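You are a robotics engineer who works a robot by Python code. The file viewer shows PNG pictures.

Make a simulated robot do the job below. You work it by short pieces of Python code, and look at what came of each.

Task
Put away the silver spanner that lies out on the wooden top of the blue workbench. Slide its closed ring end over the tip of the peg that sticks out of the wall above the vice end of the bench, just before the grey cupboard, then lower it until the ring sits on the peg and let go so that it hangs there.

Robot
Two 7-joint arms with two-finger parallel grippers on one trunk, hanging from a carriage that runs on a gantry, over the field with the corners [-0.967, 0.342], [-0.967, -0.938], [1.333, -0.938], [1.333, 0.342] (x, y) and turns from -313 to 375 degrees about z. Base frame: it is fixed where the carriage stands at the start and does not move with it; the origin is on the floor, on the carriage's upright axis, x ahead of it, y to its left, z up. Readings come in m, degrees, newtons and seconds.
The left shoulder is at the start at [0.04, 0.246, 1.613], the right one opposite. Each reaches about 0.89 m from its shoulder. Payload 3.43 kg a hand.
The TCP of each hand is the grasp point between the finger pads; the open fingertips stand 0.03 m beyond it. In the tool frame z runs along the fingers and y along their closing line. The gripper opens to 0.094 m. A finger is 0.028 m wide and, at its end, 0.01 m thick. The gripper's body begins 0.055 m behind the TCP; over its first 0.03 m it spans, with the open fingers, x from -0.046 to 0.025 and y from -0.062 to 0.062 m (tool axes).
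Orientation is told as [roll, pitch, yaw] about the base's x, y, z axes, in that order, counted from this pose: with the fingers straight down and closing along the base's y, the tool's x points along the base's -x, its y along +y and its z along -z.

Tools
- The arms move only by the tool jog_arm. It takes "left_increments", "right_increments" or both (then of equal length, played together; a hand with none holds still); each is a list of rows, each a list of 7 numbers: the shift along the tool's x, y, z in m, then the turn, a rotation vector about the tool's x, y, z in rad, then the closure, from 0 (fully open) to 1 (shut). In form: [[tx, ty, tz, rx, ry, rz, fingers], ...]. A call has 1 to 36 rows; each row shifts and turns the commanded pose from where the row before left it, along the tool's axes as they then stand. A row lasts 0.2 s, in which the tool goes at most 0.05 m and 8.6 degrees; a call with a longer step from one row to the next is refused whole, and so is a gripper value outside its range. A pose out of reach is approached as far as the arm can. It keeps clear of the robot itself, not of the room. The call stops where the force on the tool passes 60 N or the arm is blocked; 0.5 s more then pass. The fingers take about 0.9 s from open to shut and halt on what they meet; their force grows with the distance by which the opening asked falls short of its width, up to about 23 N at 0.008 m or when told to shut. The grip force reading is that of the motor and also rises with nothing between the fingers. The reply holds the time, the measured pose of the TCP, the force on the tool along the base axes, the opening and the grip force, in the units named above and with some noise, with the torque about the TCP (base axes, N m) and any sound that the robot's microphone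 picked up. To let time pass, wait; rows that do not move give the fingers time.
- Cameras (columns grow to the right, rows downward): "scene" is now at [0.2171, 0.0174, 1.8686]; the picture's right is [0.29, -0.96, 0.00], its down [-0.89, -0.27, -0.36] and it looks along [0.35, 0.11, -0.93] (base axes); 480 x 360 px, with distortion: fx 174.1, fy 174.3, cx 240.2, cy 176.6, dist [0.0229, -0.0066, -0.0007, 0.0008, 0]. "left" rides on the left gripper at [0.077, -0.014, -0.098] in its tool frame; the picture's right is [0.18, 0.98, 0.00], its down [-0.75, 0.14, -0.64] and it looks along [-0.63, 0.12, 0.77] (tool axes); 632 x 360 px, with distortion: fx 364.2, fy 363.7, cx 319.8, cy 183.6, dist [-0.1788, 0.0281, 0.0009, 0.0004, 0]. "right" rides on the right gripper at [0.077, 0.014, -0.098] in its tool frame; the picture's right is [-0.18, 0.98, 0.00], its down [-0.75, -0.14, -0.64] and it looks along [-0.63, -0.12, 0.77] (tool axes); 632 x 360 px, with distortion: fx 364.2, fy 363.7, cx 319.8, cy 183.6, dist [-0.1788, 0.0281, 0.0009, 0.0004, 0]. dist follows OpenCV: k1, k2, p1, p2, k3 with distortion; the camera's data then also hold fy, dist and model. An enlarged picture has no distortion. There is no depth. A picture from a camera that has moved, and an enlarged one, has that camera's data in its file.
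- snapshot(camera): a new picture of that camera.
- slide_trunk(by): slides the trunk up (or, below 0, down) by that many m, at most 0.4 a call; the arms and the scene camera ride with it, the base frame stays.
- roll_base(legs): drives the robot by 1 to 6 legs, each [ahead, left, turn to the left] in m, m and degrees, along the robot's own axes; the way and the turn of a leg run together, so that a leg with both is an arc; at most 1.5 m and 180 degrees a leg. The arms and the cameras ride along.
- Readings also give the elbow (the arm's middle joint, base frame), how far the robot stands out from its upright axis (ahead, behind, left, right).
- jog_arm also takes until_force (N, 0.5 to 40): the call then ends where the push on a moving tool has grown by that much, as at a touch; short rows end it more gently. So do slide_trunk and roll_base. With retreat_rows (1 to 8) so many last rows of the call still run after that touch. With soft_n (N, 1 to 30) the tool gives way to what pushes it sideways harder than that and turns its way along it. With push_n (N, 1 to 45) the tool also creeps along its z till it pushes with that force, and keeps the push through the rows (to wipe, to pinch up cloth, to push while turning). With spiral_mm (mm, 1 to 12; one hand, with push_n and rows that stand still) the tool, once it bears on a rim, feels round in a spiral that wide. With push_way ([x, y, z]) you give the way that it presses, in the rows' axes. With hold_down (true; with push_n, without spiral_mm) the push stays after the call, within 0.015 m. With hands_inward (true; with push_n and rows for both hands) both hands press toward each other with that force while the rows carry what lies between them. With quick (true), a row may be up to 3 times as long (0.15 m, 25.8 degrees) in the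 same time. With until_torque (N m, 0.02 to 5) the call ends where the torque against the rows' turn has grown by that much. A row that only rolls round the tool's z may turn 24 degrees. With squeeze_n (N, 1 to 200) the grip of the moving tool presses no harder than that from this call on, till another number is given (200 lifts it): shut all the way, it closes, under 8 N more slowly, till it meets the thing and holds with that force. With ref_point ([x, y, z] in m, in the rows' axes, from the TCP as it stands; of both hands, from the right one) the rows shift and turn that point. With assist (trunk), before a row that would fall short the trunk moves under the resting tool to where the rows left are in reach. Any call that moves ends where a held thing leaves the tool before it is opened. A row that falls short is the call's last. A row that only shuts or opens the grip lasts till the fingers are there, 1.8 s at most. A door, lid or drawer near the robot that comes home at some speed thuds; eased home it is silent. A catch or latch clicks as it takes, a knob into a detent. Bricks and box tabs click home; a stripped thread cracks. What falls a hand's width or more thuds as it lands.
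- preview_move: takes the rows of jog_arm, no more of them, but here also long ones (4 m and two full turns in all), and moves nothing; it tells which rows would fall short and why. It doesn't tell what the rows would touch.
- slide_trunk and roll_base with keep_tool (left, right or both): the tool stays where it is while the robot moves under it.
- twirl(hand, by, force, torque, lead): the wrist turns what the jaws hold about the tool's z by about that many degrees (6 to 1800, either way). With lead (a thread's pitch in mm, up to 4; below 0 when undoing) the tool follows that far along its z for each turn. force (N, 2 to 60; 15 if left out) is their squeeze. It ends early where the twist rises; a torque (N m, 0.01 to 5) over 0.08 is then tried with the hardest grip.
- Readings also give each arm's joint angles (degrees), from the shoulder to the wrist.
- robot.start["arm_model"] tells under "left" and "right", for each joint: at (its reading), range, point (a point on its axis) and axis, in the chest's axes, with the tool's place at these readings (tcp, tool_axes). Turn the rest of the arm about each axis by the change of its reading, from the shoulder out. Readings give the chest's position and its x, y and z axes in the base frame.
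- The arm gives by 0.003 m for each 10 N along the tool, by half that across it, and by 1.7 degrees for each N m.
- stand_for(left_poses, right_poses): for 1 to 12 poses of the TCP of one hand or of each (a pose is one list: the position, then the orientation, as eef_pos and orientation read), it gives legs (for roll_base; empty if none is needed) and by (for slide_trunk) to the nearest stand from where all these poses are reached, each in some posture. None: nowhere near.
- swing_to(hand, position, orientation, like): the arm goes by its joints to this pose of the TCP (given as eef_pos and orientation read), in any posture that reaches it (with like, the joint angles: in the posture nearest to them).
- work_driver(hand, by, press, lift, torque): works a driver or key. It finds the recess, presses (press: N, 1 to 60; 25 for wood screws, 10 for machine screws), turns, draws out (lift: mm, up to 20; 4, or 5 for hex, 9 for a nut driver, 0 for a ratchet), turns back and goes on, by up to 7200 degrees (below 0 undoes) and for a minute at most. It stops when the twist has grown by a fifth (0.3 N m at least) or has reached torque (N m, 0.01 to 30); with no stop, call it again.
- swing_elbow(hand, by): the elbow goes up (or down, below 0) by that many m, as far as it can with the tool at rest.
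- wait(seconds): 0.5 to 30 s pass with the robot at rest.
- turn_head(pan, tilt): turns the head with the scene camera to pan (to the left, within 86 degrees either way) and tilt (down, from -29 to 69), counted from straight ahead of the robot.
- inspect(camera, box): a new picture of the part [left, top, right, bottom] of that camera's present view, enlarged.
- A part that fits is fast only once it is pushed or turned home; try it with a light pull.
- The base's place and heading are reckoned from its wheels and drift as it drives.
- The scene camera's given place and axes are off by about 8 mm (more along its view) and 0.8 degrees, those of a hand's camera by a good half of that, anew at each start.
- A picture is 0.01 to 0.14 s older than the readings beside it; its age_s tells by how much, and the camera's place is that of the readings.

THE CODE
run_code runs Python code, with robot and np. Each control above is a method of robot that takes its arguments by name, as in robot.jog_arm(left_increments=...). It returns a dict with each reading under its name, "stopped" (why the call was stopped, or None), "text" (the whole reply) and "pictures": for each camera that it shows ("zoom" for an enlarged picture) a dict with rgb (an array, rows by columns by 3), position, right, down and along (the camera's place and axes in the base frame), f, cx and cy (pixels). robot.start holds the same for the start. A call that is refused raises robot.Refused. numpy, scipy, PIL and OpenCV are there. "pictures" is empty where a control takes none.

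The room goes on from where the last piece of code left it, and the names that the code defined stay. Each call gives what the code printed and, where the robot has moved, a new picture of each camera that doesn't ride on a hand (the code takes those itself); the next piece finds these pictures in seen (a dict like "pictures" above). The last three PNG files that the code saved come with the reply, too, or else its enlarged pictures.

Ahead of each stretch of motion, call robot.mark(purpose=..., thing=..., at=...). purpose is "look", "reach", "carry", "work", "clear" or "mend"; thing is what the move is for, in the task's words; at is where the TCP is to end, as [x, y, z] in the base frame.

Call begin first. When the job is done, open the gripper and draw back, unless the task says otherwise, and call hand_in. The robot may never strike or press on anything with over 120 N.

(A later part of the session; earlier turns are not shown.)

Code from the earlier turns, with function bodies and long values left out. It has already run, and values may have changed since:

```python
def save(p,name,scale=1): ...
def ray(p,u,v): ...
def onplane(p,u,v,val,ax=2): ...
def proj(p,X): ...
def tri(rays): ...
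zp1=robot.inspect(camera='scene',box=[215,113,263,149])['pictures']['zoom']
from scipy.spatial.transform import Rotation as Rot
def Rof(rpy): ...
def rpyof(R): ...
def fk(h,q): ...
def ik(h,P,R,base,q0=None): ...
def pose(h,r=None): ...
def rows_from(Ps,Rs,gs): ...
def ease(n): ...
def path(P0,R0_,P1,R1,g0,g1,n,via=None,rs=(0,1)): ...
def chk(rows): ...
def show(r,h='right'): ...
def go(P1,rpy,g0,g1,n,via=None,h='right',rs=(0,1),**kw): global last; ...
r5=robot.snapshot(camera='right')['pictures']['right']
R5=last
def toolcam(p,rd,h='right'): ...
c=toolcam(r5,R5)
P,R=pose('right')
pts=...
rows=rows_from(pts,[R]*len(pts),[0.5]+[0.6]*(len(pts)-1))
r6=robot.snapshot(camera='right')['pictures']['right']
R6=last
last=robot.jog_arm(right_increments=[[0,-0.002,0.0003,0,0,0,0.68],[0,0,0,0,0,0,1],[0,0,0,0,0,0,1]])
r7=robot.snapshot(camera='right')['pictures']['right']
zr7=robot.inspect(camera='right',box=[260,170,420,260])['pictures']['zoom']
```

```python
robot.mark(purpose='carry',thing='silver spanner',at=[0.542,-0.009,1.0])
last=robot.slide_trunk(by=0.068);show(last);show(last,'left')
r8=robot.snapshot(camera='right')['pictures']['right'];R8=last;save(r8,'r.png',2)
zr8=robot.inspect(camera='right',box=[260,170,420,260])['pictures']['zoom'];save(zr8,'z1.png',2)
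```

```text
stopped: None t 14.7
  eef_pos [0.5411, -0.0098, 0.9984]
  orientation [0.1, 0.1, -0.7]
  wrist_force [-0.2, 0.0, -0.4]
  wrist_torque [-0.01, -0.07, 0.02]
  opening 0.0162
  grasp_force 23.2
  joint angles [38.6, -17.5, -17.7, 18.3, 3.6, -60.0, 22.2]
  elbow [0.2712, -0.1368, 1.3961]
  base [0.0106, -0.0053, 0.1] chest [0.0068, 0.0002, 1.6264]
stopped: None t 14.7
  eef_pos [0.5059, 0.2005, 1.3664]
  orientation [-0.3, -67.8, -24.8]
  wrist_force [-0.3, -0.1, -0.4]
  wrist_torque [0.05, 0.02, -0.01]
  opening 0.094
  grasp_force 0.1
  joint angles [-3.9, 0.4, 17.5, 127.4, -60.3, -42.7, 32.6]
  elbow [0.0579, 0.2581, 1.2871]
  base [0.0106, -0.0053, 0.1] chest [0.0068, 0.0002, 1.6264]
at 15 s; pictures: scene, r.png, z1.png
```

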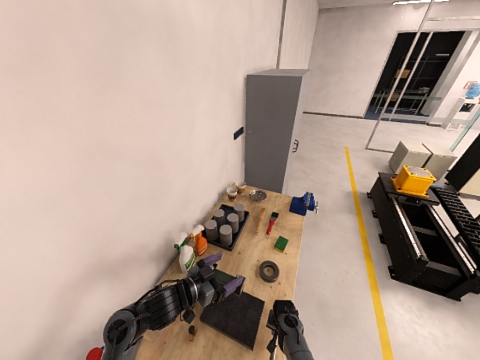

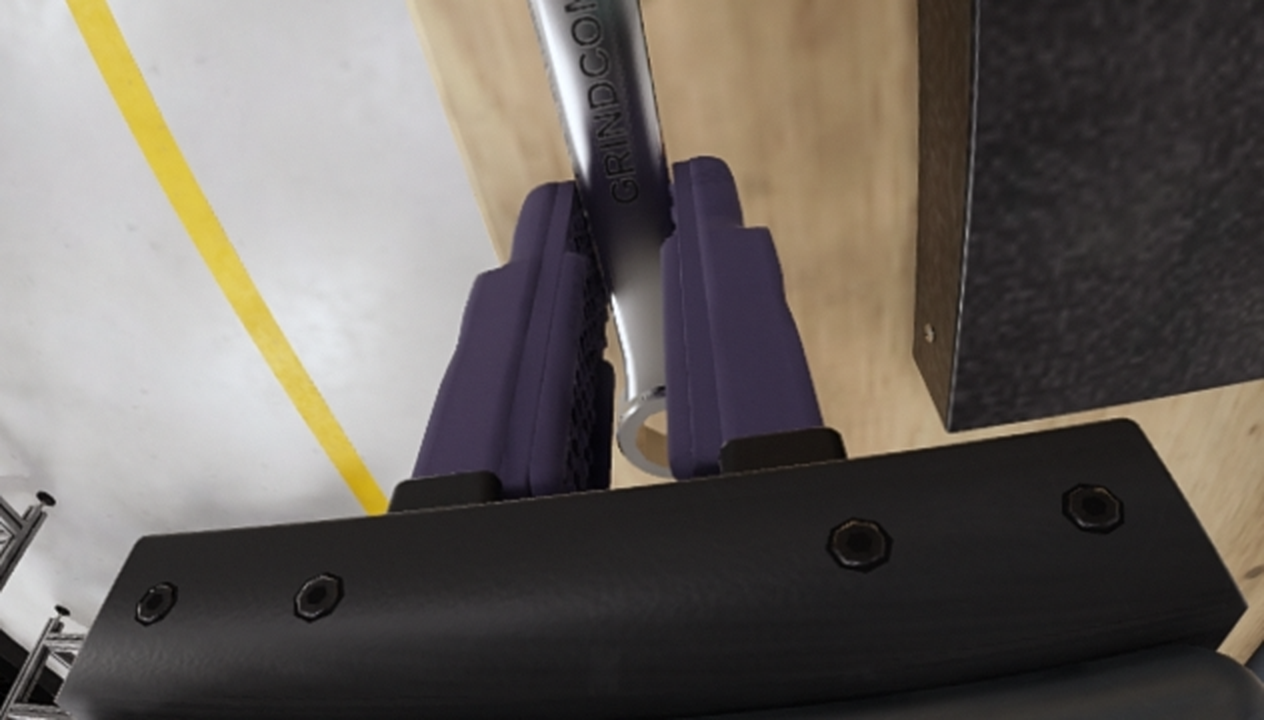

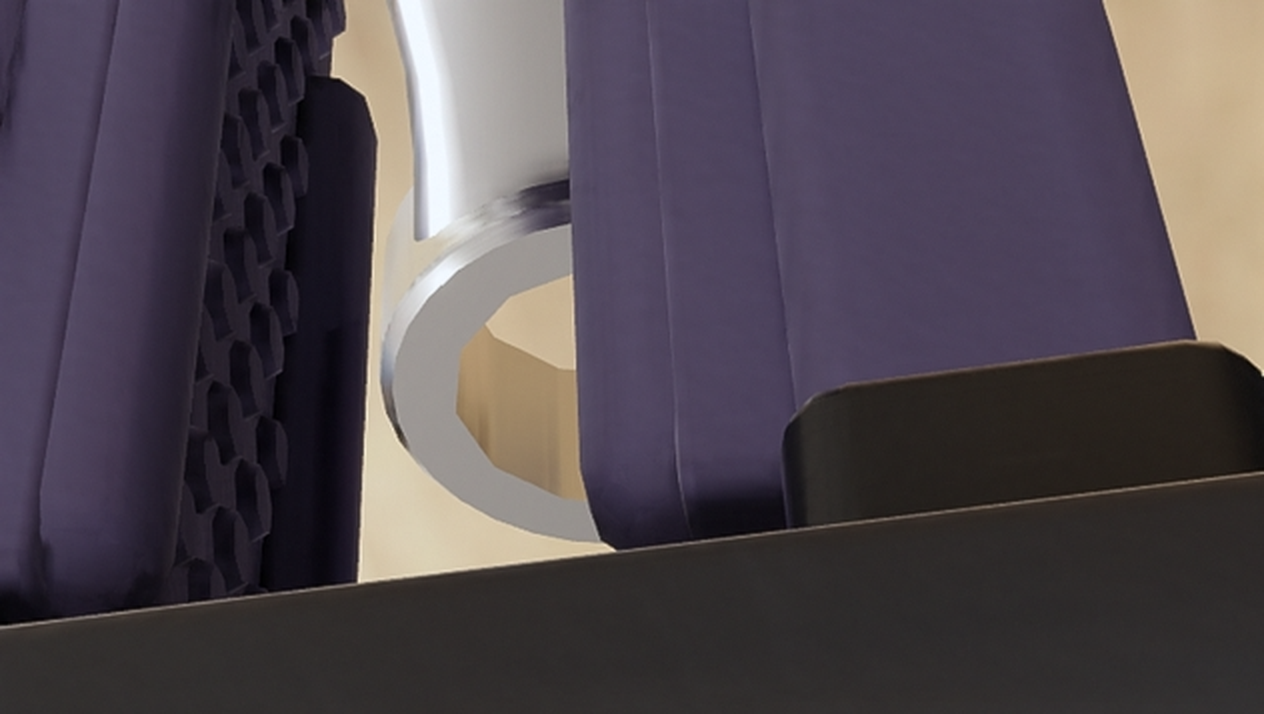

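```python
l1=robot.snapshot(camera='left')['pictures']['left'];save(l1,'l.png',2)
print(proj(l1,[1.6,0.6,1.35])*2)
P,R=pose('right')
rows=path(P,R,[0.50,-0.19,1.29],Rof([0,-90,10]),1,1,16,via=[[0.53,-0.06,1.2]])
print(chk(rows),robot.preview_move(right_increments=rows)['text'])
for y in (0.35,0.58): print(ik('right',[1.6,y,1.30],Rof([0,-90,90]),(1.27,-0.11,80,1.626),[10,5,0,90,0,0,0]))
print(ik('right',[1.7,0.58,1.30],Rof([0,-90,90]),(1.27,-0.11,80,1.626),[10,5,0,90,0,0,0]))
def inrobot(X,base):
    return Rot.from_euler('z',-base[2],degrees=True).apply(np.array(X)-[base[0],base[1],0])+[0.007,0,0]
for base in [(1.27,-0.11,80),(1.25,-0.10,75),(1.30,-0.12,85)]:
    print(base,proj(l1,inrobot([1.6,0.54,1.35],base))*2)
```

```text
[1140.0783  267.2882]
(16, np.float64(0.02848197359158853), np.float64(7.305485748057686)) every row is in reach
(array([-18.8,   9. ,   1.4, 114.2,  -8.3,  -4. ,   9.6]), 0.0, array([ 1.559, -0.2  ,  1.299]))
(array([20.7,  2.9, -3.5, 71.2, -7.8, -1.3,  4.1]), 0.0, array([1.56 , 0.031, 1.32 ]))
(array([ 25.2,  11.8,   0.5,  63.5, -15.3,   3.5,   9.9]), 0.0, array([1.617, 0.041, 1.339]))
(1.27, -0.11, 80) [168.8874 107.9725]
(1.25, -0.1, 75) [220.0376 113.4725]
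(1.3, -0.12, 85) [126.7038 104.2257]
at 15 s; pictures: scene, l.png
```

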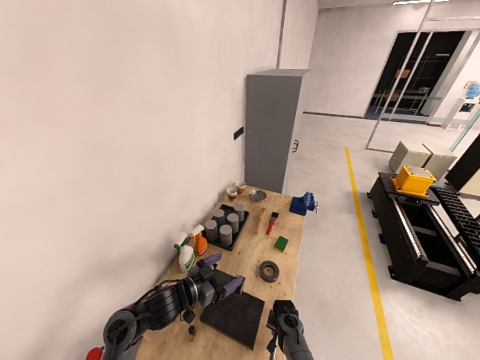

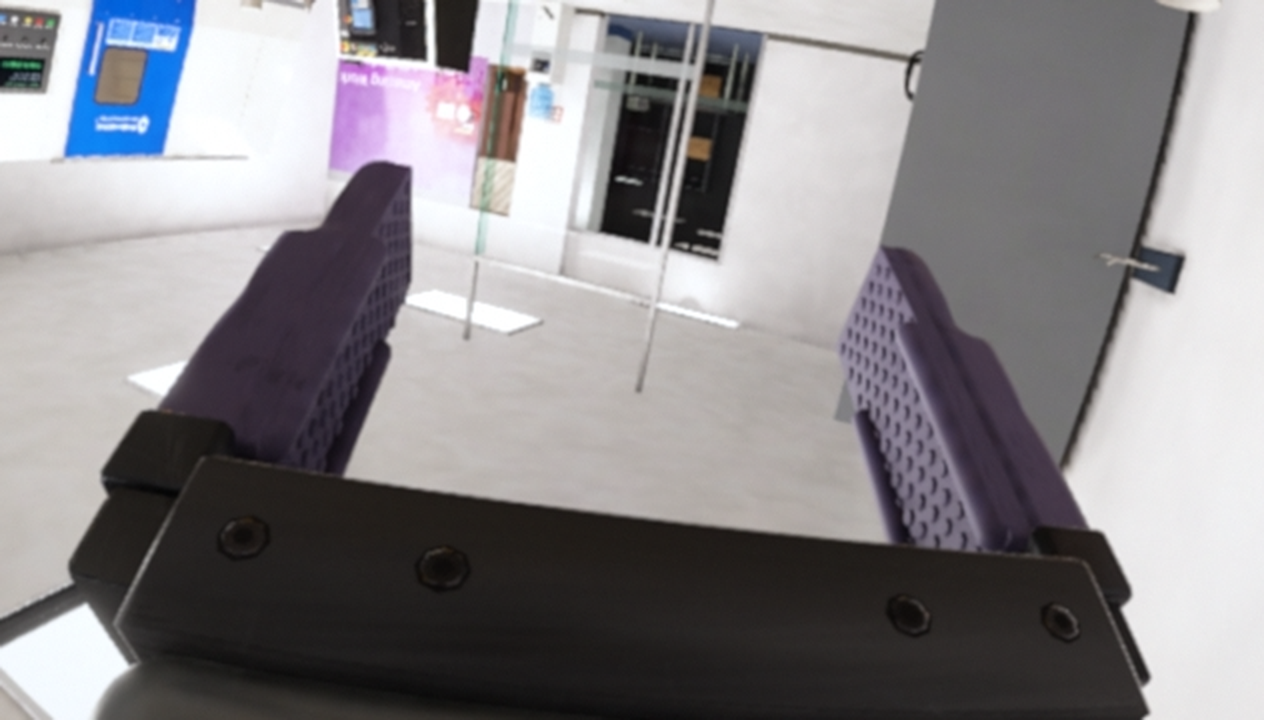

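```python
print(tri([ray(l1,1158/2,269/2),ray(zp1,455/2,403/2)]))
print(tri([ray(l1,1168/2,292/2),ray(zp1,405/2,373/2)]))
robot.mark(purpose='carry',thing='silver spanner',at=[0.50,-0.19,1.29])
last=robot.jog_arm(right_increments=rows);show(last);print(last['stands out'])
r9=robot.snapshot(camera='right')['pictures']['right'];R9=last;save(r9,'r.png',2)
```

```text
(array([1.6236, 0.6241, 1.3431]), [0.01085952058394704, 0.010859520583947107])
(array([1.5807, 0.6324, 1.371 ]), [0.013631903368799714, 0.013631903368799771])
stopped: None t 18.4
  eef_pos [0.4988, -0.1893, 1.2902]
  orientation [171.3, -89.7, -161.4]
  wrist_force [0.1, -0.2, -1.6]
  wrist_torque [-0.03, 0.04, 0.02]
  opening 0.0162
  grasp_force 23.2
  joint angles [-8.5, 35.4, -38.5, 114.0, 34.7, -6.9, 20.7]
  elbow [0.0313, -0.4234, 1.3401]
  base [0.0107, -0.0053, 0.1] chest [0.0097, -0.0007, 1.6262]
[0.553, 0.094, 0.391, 0.508]
at 18 s; pictures: scene, r.png
```

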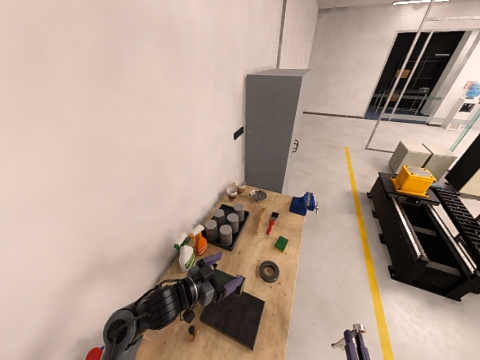

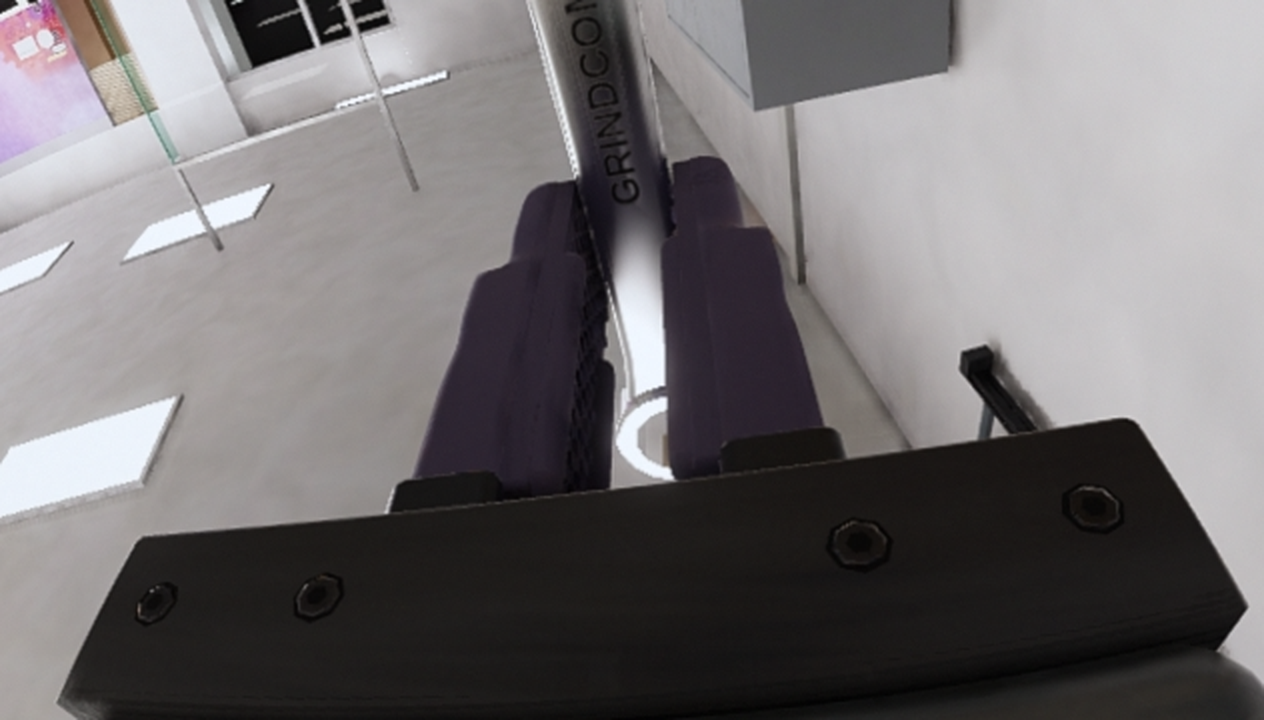

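```python
th=np.radians(80);V=np.array([[np.sin(th),-(1-np.cos(th))],[1-np.cos(th),np.sin(th)]])/th
leg=np.linalg.solve(V,np.array([1.29-0.01,-0.11]));print(leg)
for f in np.linspace(0.1,1,10):
    t=th*f;Vf=np.array([[np.sin(t),-(1-np.cos(t))],[1-np.cos(t),np.sin(t)]])/th;c_=Vf@leg+[0.01,0];Rz=np.array([[np.cos(t),-np.sin(t)],[np.sin(t),np.cos(t)]])
    print(round(f,1),c_,'Lelb',c_+Rz@[0.05,0.26],'Lhand',c_+Rz@[0.55,0.24],'Rhand',c_+Rz@[0.52,-0.185],'Relb',c_+Rz@[0.03,-0.5])
robot.mark(purpose='carry',thing='silver spanner',at=[1.56,0.34,1.29])
last=robot.roll_base(legs=[[float(leg[0]),float(leg[1]),80]]);print(last['text'])
r10=robot.snapshot(camera='right')['pictures']['right'];R10=last;save(r10,'r.png',2)
l10=robot.snapshot(camera='left')['pictures']['left'];save(l10,'l.png',2)
s10=robot.snapshot(camera='scene')['pictures']['scene'];save(s10,'s.png',2.5)
```

```text
[ 0.9882 -0.9851]
0.1 [ 0.1154 -0.0913] Lelb [0.1287 0.1731] Lhand [0.6266 0.2229] Rhand [ 0.656  -0.2021] Relb [ 0.2147 -0.5823]
0.2 [ 0.2324 -0.1671] Lelb [0.2088 0.0967] Lhand [0.6949 0.2152] Rhand [ 0.7833 -0.2016] Relb [ 0.3991 -0.6394]
0.3 [ 0.3589 -0.2258] Lelb [0.2988 0.0321] Lhand [0.7637 0.2172] Rhand [ 0.9091 -0.1833] Relb [ 0.5896 -0.6704]
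0.4 [ 0.4922 -0.2663] Lelb [ 0.3969 -0.0194] Lhand [0.8315 0.2286] Rhand [ 1.0313 -0.1477] Relb [ 0.7826 -0.6745]
0.5 [ 0.63   -0.2879] Lelb [ 0.5012 -0.0566] Lhand [0.897  0.2494] Rhand [ 1.1472 -0.0954] Relb [ 0.9744 -0.6517]
0.6 [ 0.7694 -0.2902] Lelb [ 0.6096 -0.079 ] Lhand [0.9591 0.2792] Rhand [ 1.2548 -0.0275] Relb [ 1.161  -0.6024]
0.7 [ 0.9077 -0.273 ] Lelb [ 0.7201 -0.0861] Lhand [1.0163 0.3172] Rhand [1.3519 0.0547] Relb [ 1.339  -0.5277]
0.8 [ 1.0424 -0.2367] Lelb [ 0.8306 -0.0777] Lhand [1.0677 0.3629] Rhand [1.4366 0.1496] Relb [ 1.5049 -0.4289]
0.9 [ 1.1706 -0.182 ] Lelb [ 0.9388 -0.0541] Lhand [1.1123 0.4153] Rhand [1.5072 0.2554] Relb [ 1.6554 -0.308 ]
1.0 [ 1.29 -0.11] Lelb [ 1.0426 -0.0156] Lhand [1.1492 0.4733] Rhand [1.5625 0.37  ] Relb [ 1.7876 -0.1673]
t: 25.3
left_eef_pos: [1.1854, 0.4206, 1.3662]
left_orientation: [-0.2, -67.8, 52.6]
left_wrist_force: [-0.1, 0.1, 0.4]
left_wrist_torque: [-0.02, 0.01, 0.02]
left_opening: 0.094
left_grasp_force: 0.2
left_joint angles: [-3.8, 0.5, 17.5, 127.5, -60.5, -42.8, 32.9]
left_elbow: [1.0319, -0.0088, 1.2845]
right_eef_pos: [1.564, 0.3283, 1.2892]
right_orientation: [160.8, -89.8, -73.4]
right_wrist_force: [-0.2, -0.2, -1.4]
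right_wrist_torque: [-0.06, 0.03, 0.0]
right_opening: 0.0162
right_grasp_force: 22.9
right_joint angles: [-8.4, 35.3, -38.5, 114.0, 34.6, -7.1, 20.6]
right_elbow: [1.6922, -0.1803, 1.3368]
trunk travel left (down, up): [-0.779, 0.002]
robot x, y, heading: [1.2746, -0.1093, 77.6]
stands out: [0.553, 0.094, 0.391, 0.507]
chest position: [1.2734, -0.111, 1.6256]
chest axes: [[0.215, 0.9766, 0.0], [-0.9766, 0.215, 0.0002], [0.0002, 0.0, 1.0]]
head pan, tilt: [21.9, 35.0]
cut short: leg 1
at 25 s; pictures: scene, r.png, l.png, s.png
```

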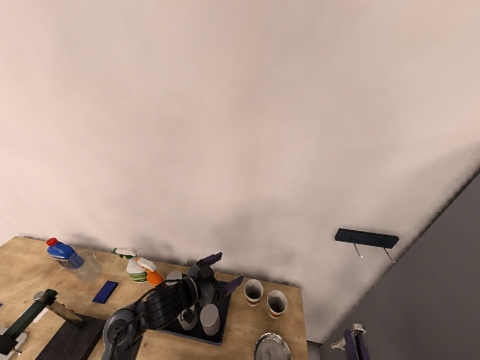

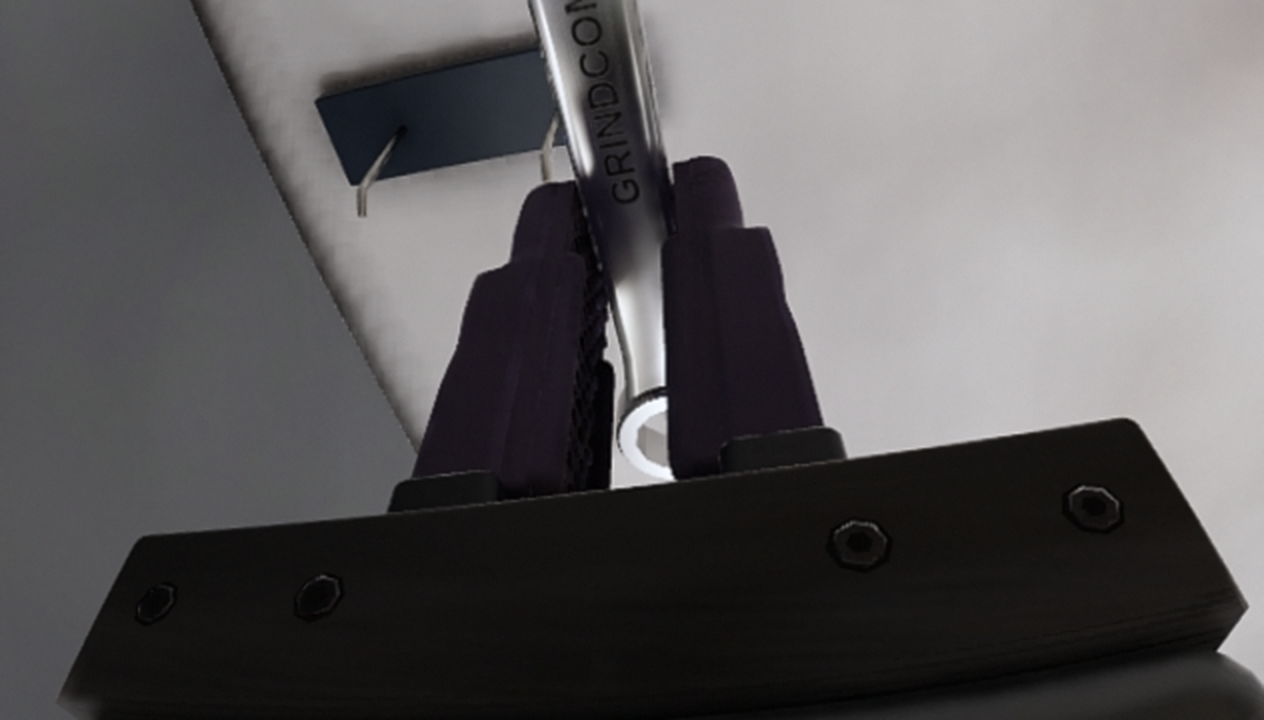

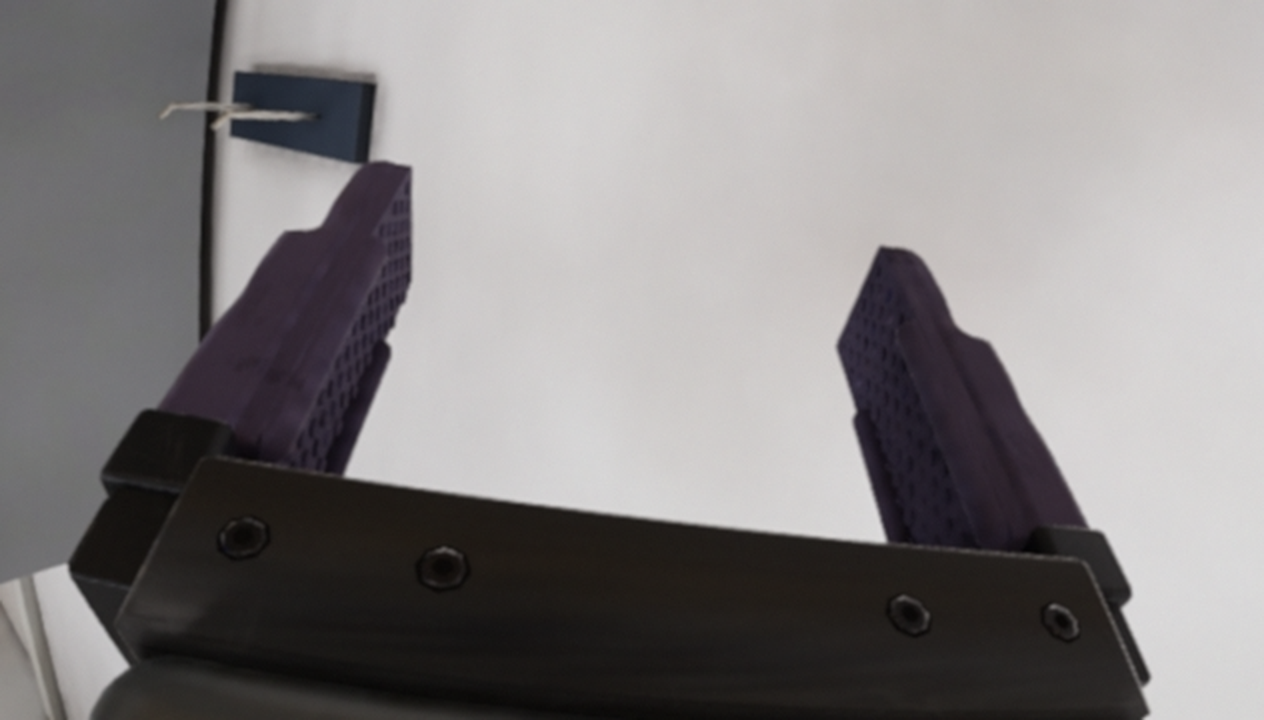

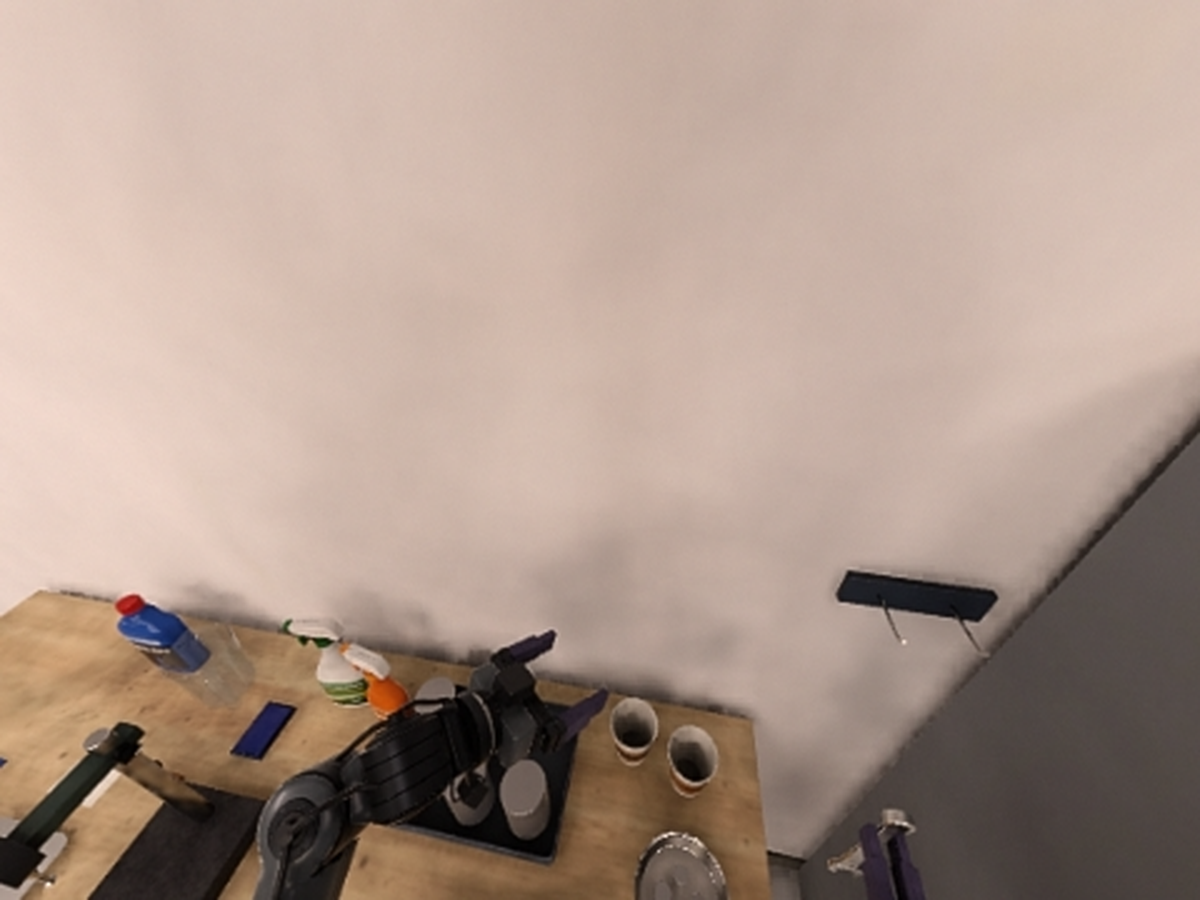

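```python
zs10=robot.inspect(camera='scene',box=[325,215,405,275])['pictures']['zoom'];save(zs10,'z1.png',2.5)
zl10=robot.inspect(camera='left',box=[65,20,200,96])['pictures']['zoom'];save(zl10,'z2.png',2)
zr10=robot.inspect(camera='right',box=[140,15,320,117])['pictures']['zoom'];save(zr10,'z3.png',2)
zs10b=robot.inspect(camera='scene',box=[320,312,384,360])['pictures']['zoom']
print(zs10['rgb'].shape,zl10['rgb'].shape,zr10['rgb'].shape)
```

```text
(358, 480, 3) (357, 632, 3) (357, 632, 3)
at 25 s; pictures: z1.png, z2.png, z3.png
```

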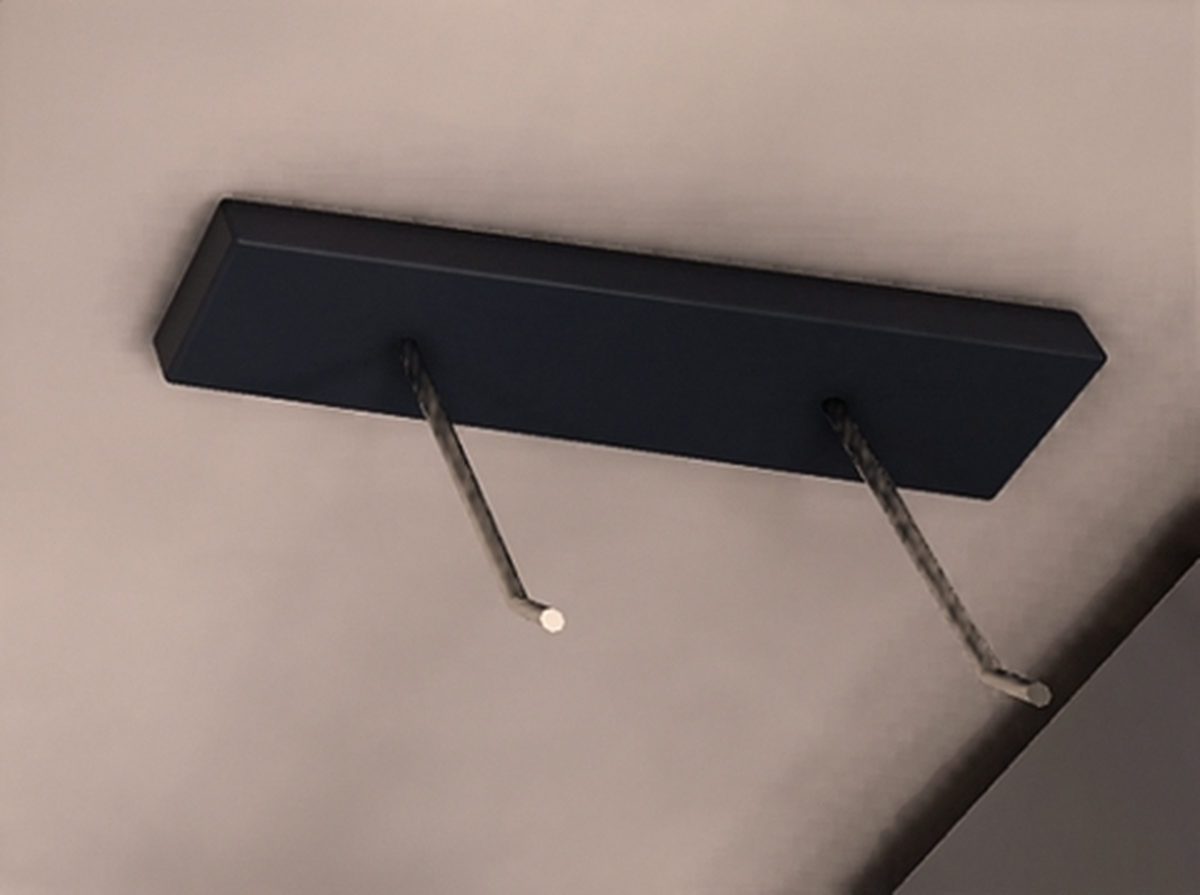

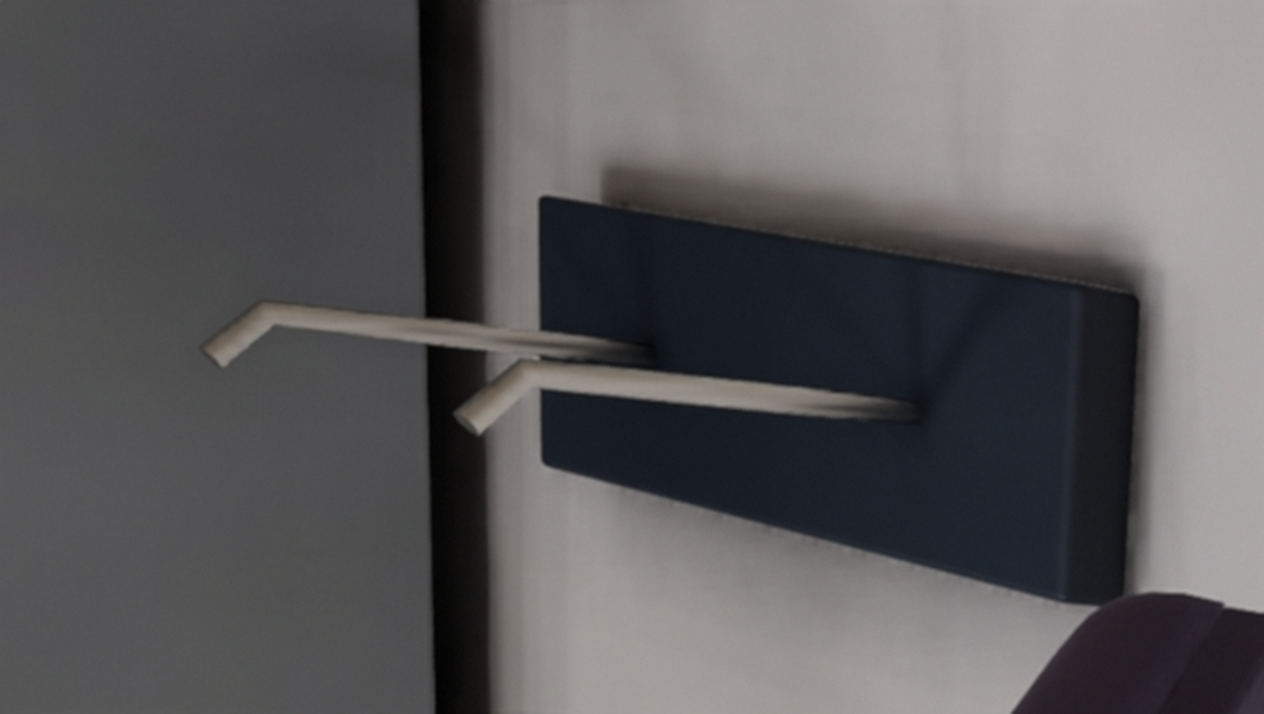

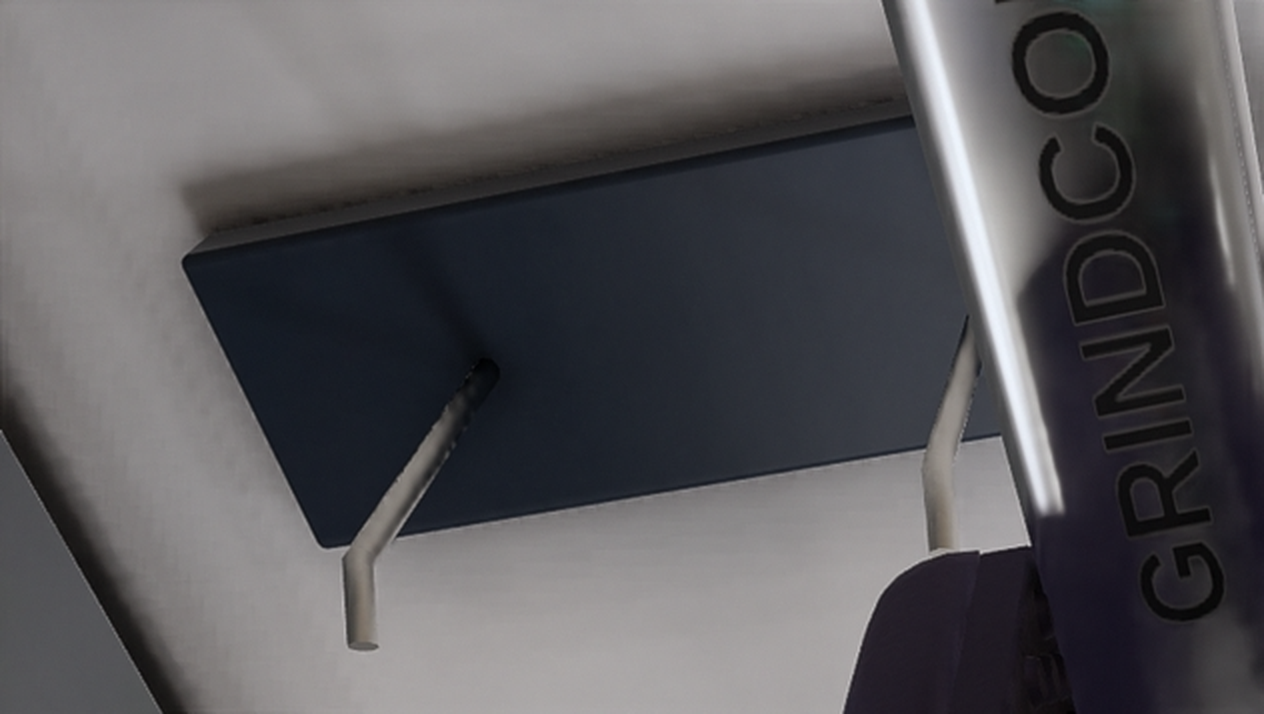

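```python
S={'nb':(408,346),'nk':(517,603),'nt':(552,620),'fb':(833,405),'fk':(991,676),'ft':(1039,694),'TL':(236,241),'TR':(1106,358),'BL':(168,381),'BR':(992,499)}
L={'nb':(918,411),'nk':(528,375),'nt':(467,423),'fb':(652,353),'fk':(266,315),'ft':(212,356),'TL':(1062,601),'TR':(542,463),'BL':(1076,288),'BR':(541,196)}
Rr={'nk':(939,466),'fb':(486,371),'fk':(358,559),'ft':(363,645),'TR':(322,549),'BR':(182,261)}
def corr(p,rd):
    P,R=pose('right',rd);q=dict(p);q['position']=np.array(p['position'])+R@np.array([-0.007,-0.001,0.004]);return q
for k in S:
    a_=ray(zs10,S[k][0]/2.5,S[k][1]/2.5);b_=ray(zl10,L[k][0]/2,L[k][1]/2)
    print(k,'SL',tri([a_,b_]))
    if k in Rr:
        print('   LR',tri([b_,ray(zr10,Rr[k][0]/2,Rr[k][1]/2)]),'corr',tri([b_,ray(corr(zr10,R10),Rr[k][0]/2,Rr[k][1]/2)]))
c6=toolcam(r6,R6);print('ring in cam measure',onplane(c6,668/2,438/2,0.016),onplane(c6,668/2,438/2,0.018))
c8=toolcam(zr8,R8);print([onplane(c8,u/2,v/2,0.0165) for u,v in [(572,274),(580,499),(458,380)]])
print(pose('right'))
save(zs10b,'z1.png',2)
```

```text
nb SL (array([1.6444, 0.6386, 1.3441]), [0.009817685842459074, 0.009817685842458615])
nk SL (array([1.6435, 0.563 , 1.3486]), [0.009250564678021456, 0.009250564678021487])
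   LR (array([1.6321, 0.5673, 1.351 ]), [0.0004874941708426528, 0.00048749417084240033]) corr (array([1.6312, 0.5657, 1.3531]), [0.0019548660118722163, 0.001954866011872248])
nt SL (array([1.6441, 0.5529, 1.3584]), [0.009202528374766384, 0.009202528374766641])
fb SL (array([1.7463, 0.6389, 1.3436]), [0.010253271842440842, 0.010253271842440983])
   LR (array([1.7344, 0.6433, 1.3472]), [0.0003969554243543033, 0.0003969554243543678]) corr (array([1.7316, 0.6407, 1.3495]), [0.002944098531559168, 0.002944098531559153])
fk SL (array([1.7453, 0.5627, 1.3485]), [0.00983156822392756, 0.009831568223927454])
   LR (array([1.7357, 0.569 , 1.3511]), [0.00041979772193379396, 0.0004197977219338017]) corr (array([1.7323, 0.5665, 1.353 ]), [0.0018906215087221574, 0.0018906215087217697])
ft SL (array([1.7466, 0.5534, 1.3578]), [0.009928303696311556, 0.009928303696311631])
   LR (array([1.7359, 0.559 , 1.3611]), [0.0004874254263942834, 0.00048742542639477495]) corr (array([1.7323, 0.5564, 1.3628]), [0.0026756282229896985, 0.002675628222990048])
TL SL (array([1.5931, 0.6387, 1.3743]), [0.008975454051963526, 0.008975454051963445])
TR SL (array([1.7959, 0.6398, 1.3736]), [0.010315278867858211, 0.010315278867858407])
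   LR (array([1.7844, 0.6446, 1.3772]), [0.0007052833124774063, 0.0007052833124773645]) corr (array([1.7805, 0.6414, 1.3789]), [0.0030213419155084844, 0.0030213419155082793])
BL SL (array([1.5938, 0.6386, 1.3159]), [0.009089384234340936, 0.009089384234340983])
BR SL (array([1.7969, 0.6402, 1.3143]), [0.010595910711956405, 0.01059591071195634])
   LR (array([1.7851, 0.6455, 1.318 ]), [4.4298966149825916e-05, 4.429896614973911e-05]) corr (array([1.7812, 0.6424, 1.3206]), [0.0027109933509034743, 0.0027109933509033707])
ring in cam measure [-0.0387 -0.0019  0.016 ] [-0.0407 -0.0022  0.018 ]
[array([-0.0303,  0.0013,  0.0165]), array([-0.0486, -0.0012,  0.0165]), array([-0.0374, -0.0065,  0.0165])]
(array([1.564 , 0.3283, 1.2892]), array([[-0.001 , -0.999 ,  0.0454],
       [ 0.0033,  0.0454,  0.999 ],
       [-1.    ,  0.0011,  0.0033]]))
at 25 s; pictures: z1.png
```

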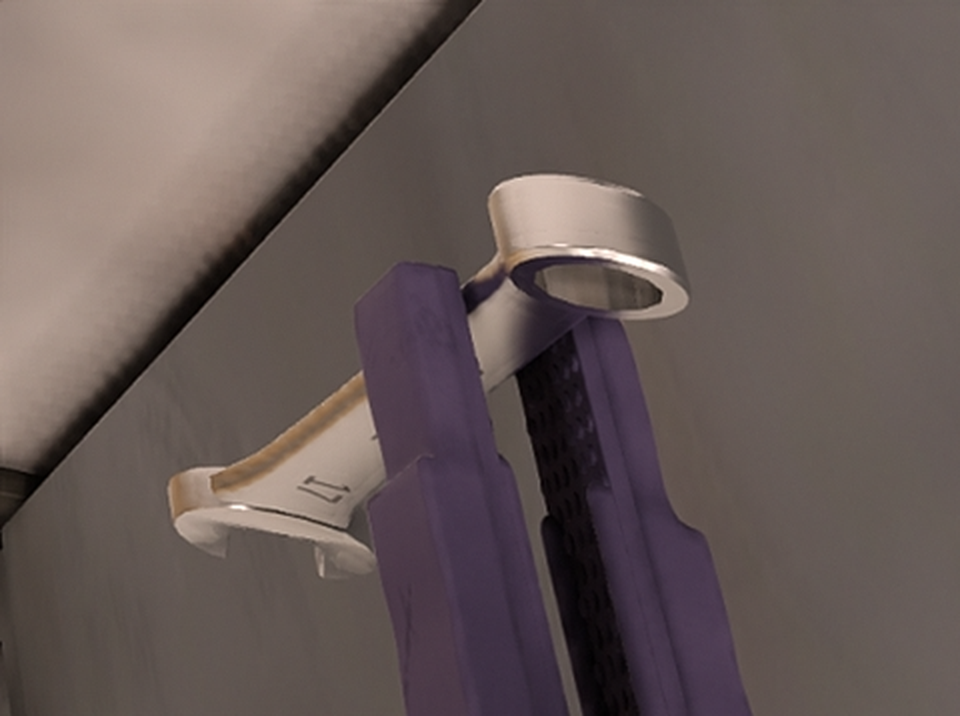

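```python
RW=Rof([0,-90,90])
robot.mark(purpose='carry',thing='silver spanner',at=[1.632,0.503,1.32])
go([1.632,0.503,1.32],RW,1,1,10,via=[[1.625,0.40,1.317]])
R11=last;P,R=pose('right');ringW=P+R@[-0.046,0,0.026];print(ringW,R)
def zoomat(cam,ref,X,w):
    u,v=proj(ref,X);H,W=ref['rgb'].shape[:2];h=w*H/W
    l=int(np.clip(u-w/2,0,W-w));t=int(np.clip(v-h/2,0,H-h))
    return robot.inspect(camera=cam,box=[l,t,int(l+w),int(t+h)])['pictures']['zoom']
zs11=robot.inspect(camera='scene',box=[336,232,392,274])['pictures']['zoom'];save(zs11,'z1.png',2.5)
zl11=robot.inspect(camera='left',box=[60,28,167,89])['pictures']['zoom'];save(zl11,'z2.png',2)
r11=robot.snapshot(camera='right')['pictures']['right'];save(r11,'r.png',2)
```

```text
(10, np.float64(0.024468696006009302), np.float64(0.32925248054476913)) every row is in reach
stopped: None t 27.9
  eef_pos [1.631, 0.5019, 1.3197]
  orientation [19.5, -89.7, 70.6]
  wrist_force [1.8, 0.0, -1.6]
  wrist_torque [0.0, -0.03, 0.03]
  opening 0.0162
  grasp_force 23.1
  joint angles [18.4, 30.1, -34.7, 88.4, 14.3, -7.8, 34.2]
  elbow [1.6998, -0.0373, 1.3517]
  base [1.2748, -0.1092, 77.6] chest [1.2737, -0.1109, 1.6257]
[1.631  0.5281 1.3656] [[-0.0017 -1.     -0.0017]
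 [-0.0049 -0.0017  1.    ]
 [-1.      0.0017 -0.0049]]
at 28 s; pictures: scene, z1.png, z2.png, r.png
```

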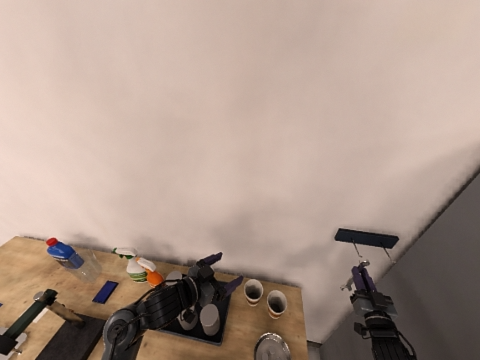

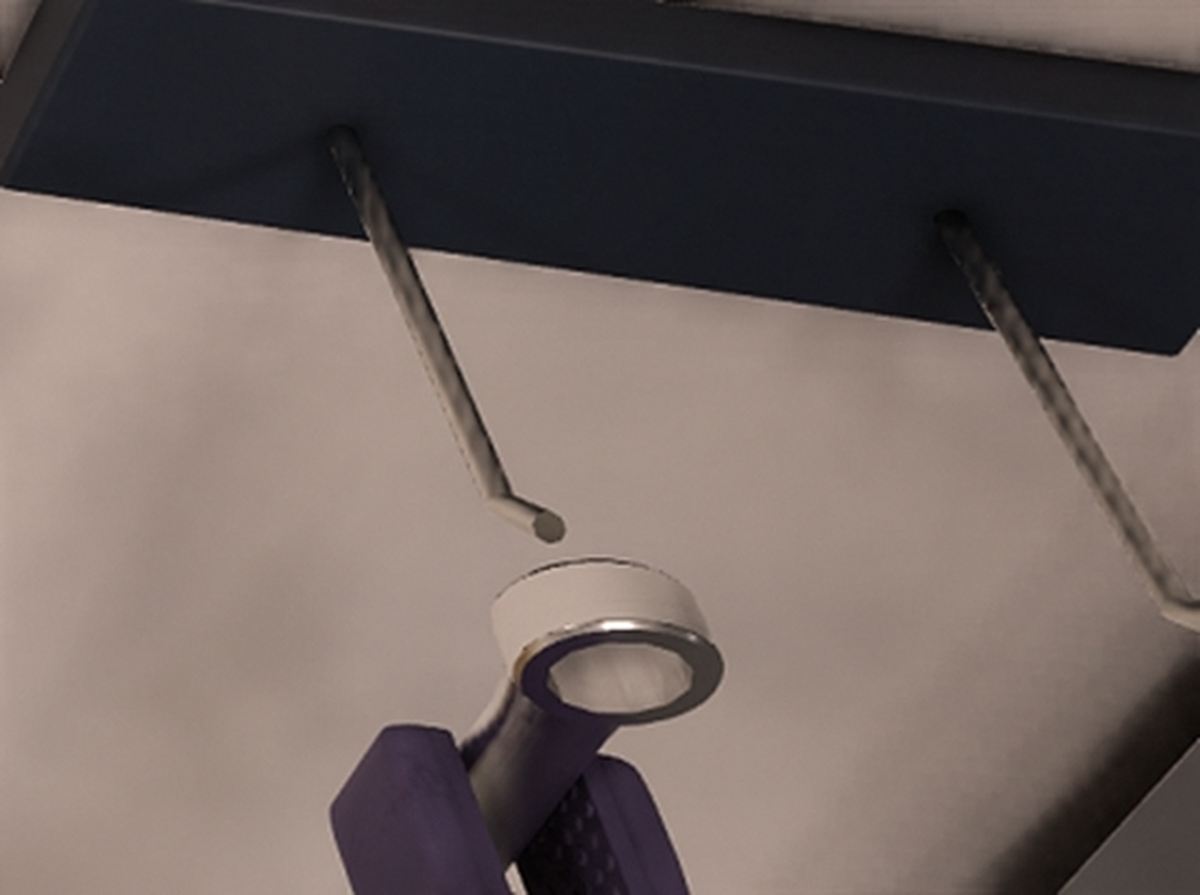

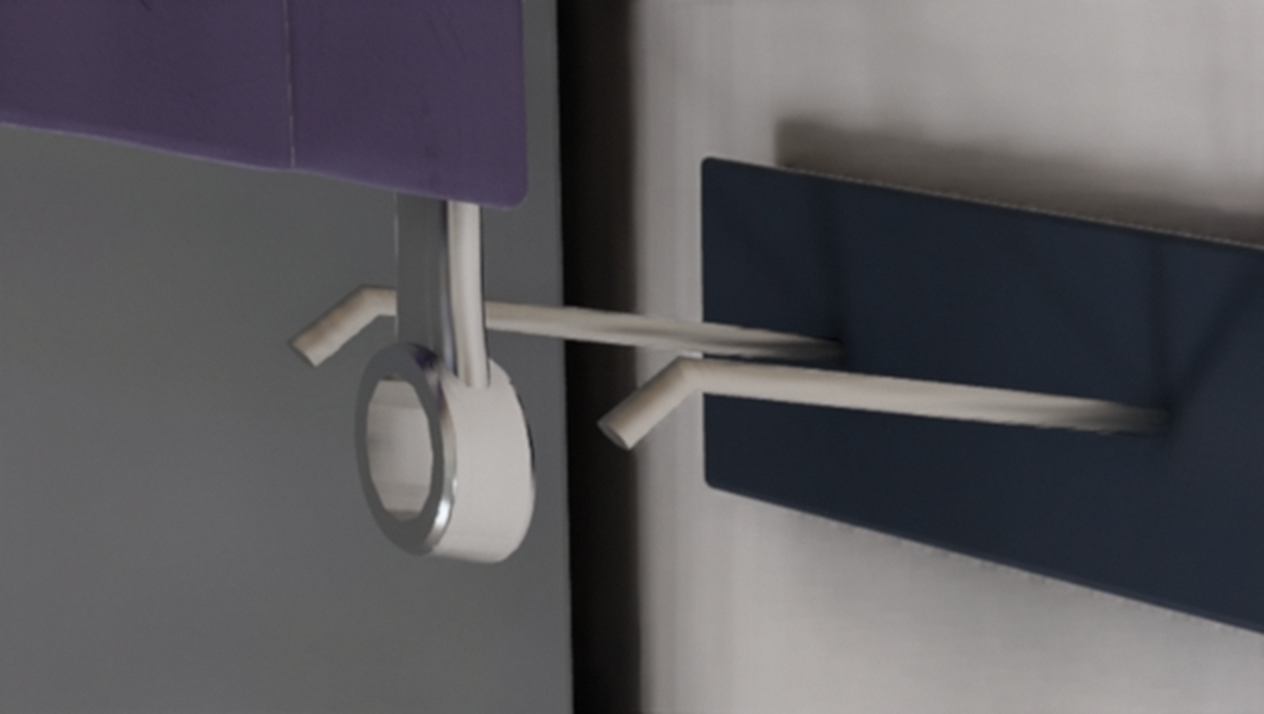

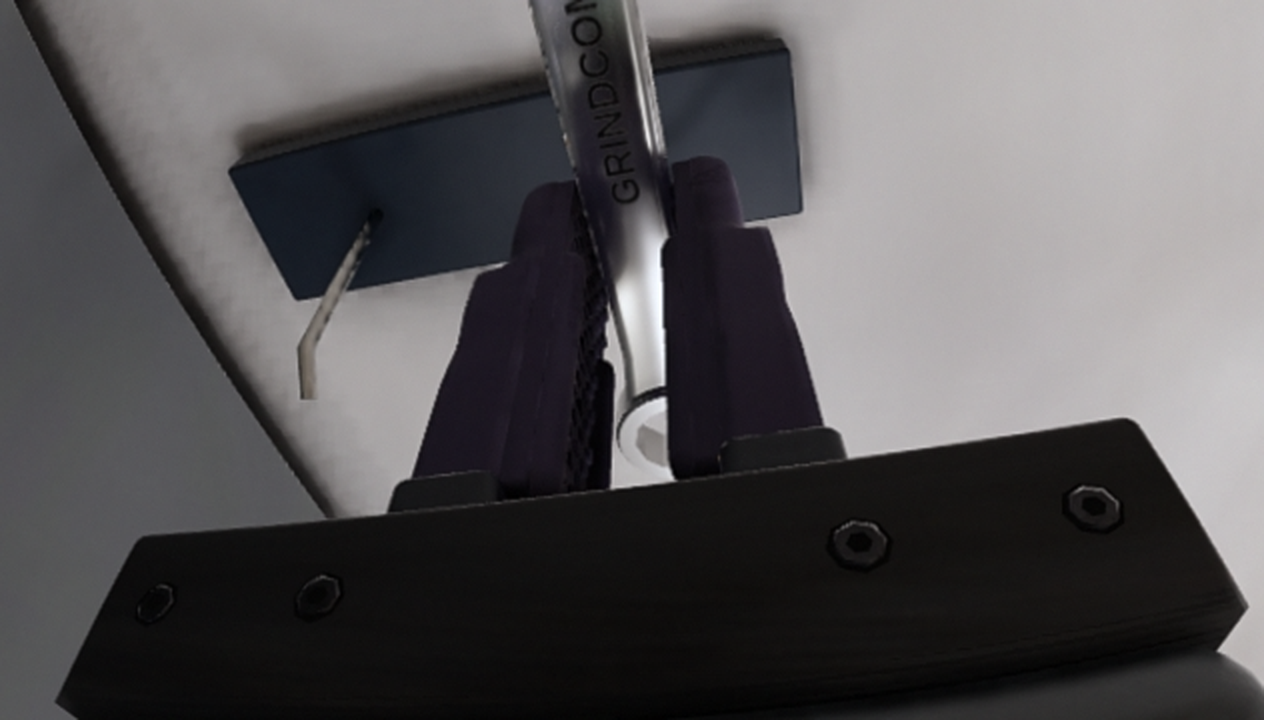

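```python
def SL(zs,zl,s,l): 
    X,e=tri([ray(zs,s[0]/2.5,s[1]/2.5),ray(zl,l[0]/2,l[1]/2)]);return X,round(e[0],4)
ring,e1=SL(zs11,zl11,(620,677),(400,448))
tip,e2=SL(zs11,zl11,(549,526),(613,435))
knee,e3=SL(zs11,zl11,(499,501),(690,374))
root,e4=SL(zs11,zl11,(341,136),(1167,420))
print(ring,tip,knee,root,e1,e2,e3,e4)
print('tip-ring back face',tip-ring,'knee',knee-ring,'root',root-ring)
print('hole top/bottom',onplane(zl11,396/2,377/2,1.632,0),onplane(zl11,405/2,520/2,1.632,0),'tip',onplane(zl11,613/2,435/2,1.632,0),'knee',onplane(zl11,690/2,374/2,1.632,0))
print('thickness',onplane(zl11,450/2,470/2,1.618,0),onplane(zl11,535/2,478/2,1.618,0))
print('ft two right views',tri([ray(zr10,363/2,645/2),ray(r11,308/2,398/2)]))
```

```text
[1.642  0.524  1.3639] [1.6439 0.5526 1.3585] [1.6436 0.5632 1.3483] [1.6437 0.6384 1.3439] 0.0091 0.0091 0.0091 0.0099
tip-ring back face [ 0.0019  0.0286 -0.0054] knee [ 0.0016  0.0392 -0.0156] root [ 0.0017  0.1144 -0.02  ]
hole top/bottom [1.632  0.5289 1.3572] [1.632  0.5294 1.3759] tip [1.632  0.5564 1.361 ] knee [1.632  0.5671 1.3511]
thickness [1.618  0.5292 1.3675] [1.618  0.5397 1.3673]
ft two right views (array([1.7324, 0.5517, 1.3581]), [0.0006286107139052329, 0.0006286107139052714])
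at 28 s; pictures: none, as the robot has not moved
```

```python
RC=np.array([-0.046,0,0.026]);P11,Rm11=pose('right',R11);C0=P11+Rm11@RC
def ringpose(dx,dy,dz,tilt):
    R=Rot.from_euler('x',-tilt,degrees=True).as_matrix()@Rm11
    return C0+[dx,dy,dz]-R@RC,R
def ringrows(wps,start):
    ps=[start]+[ringpose(*w) for w in wps]
    return rows_from([p for p,_ in ps],[r for _,r in ps],[1]*len(ps))
w1=[(0.0003,0.002,-0.0004,2),(0.0007,0.005,-0.001,5.5),(0.0011,0.008,-0.0018,9),(0.0015,0.011,-0.0027,12.5),(0.0016,0.014,-0.0037,14.5),(0.0016,0.017,-0.0048,15)]
rows=ringrows(w1,(P11,Rm11));print(ringpose(*w1[-1]));t=robot.preview_move(right_increments=rows)['text'];print(t);assert t.startswith('every')
robot.mark(purpose='carry',thing='silver spanner, ring end over the tip of the peg',at=list(map(float,ringpose(*w1[-1])[0])))
last=robot.jog_arm(right_increments=rows,until_force=4);show(last);R12=last
P,R=pose('right');print(P+R@RC-C0)
zs12=robot.inspect(camera='scene',box=[336,232,392,274])['pictures']['zoom'];save(zs12,'z1.png',2.5)
zl12=robot.inspect(camera='left',box=[60,28,167,89])['pictures']['zoom'];save(zl12,'z2.png',2)
zr12=robot.inspect(camera='right',box=[260,170,420,260])['pictures']['zoom'];save(zr12,'z3.png',2)
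```

```text
(array([1.6326, 0.5079, 1.3233]), array([[-0.0017, -1.    , -0.0017],
       [-0.2636, -0.0012,  0.9646],
       [-0.9646,  0.0021, -0.2636]]))
every row is in reach
stopped: None t 29.5
  eef_pos [1.6333, 0.5085, 1.3239]
  orientation [0.2, -75.3, 89.7]
  wrist_force [0.6, 0.2, -0.5]
  wrist_torque [-0.06, 0.03, 0.01]
  opening 0.0162
  grasp_force 23.5
  joint angles [22.3, 32.8, -32.8, 92.9, 0.2, -25.7, 40.4]
  elbow [1.7194, -0.029, 1.3673]
  base [1.2748, -0.1092, 77.6] chest [1.2736, -0.1109, 1.6257]
[ 0.0024  0.0172 -0.0038]
at 30 s; pictures: scene, z1.png, z2.png, z3.png
```

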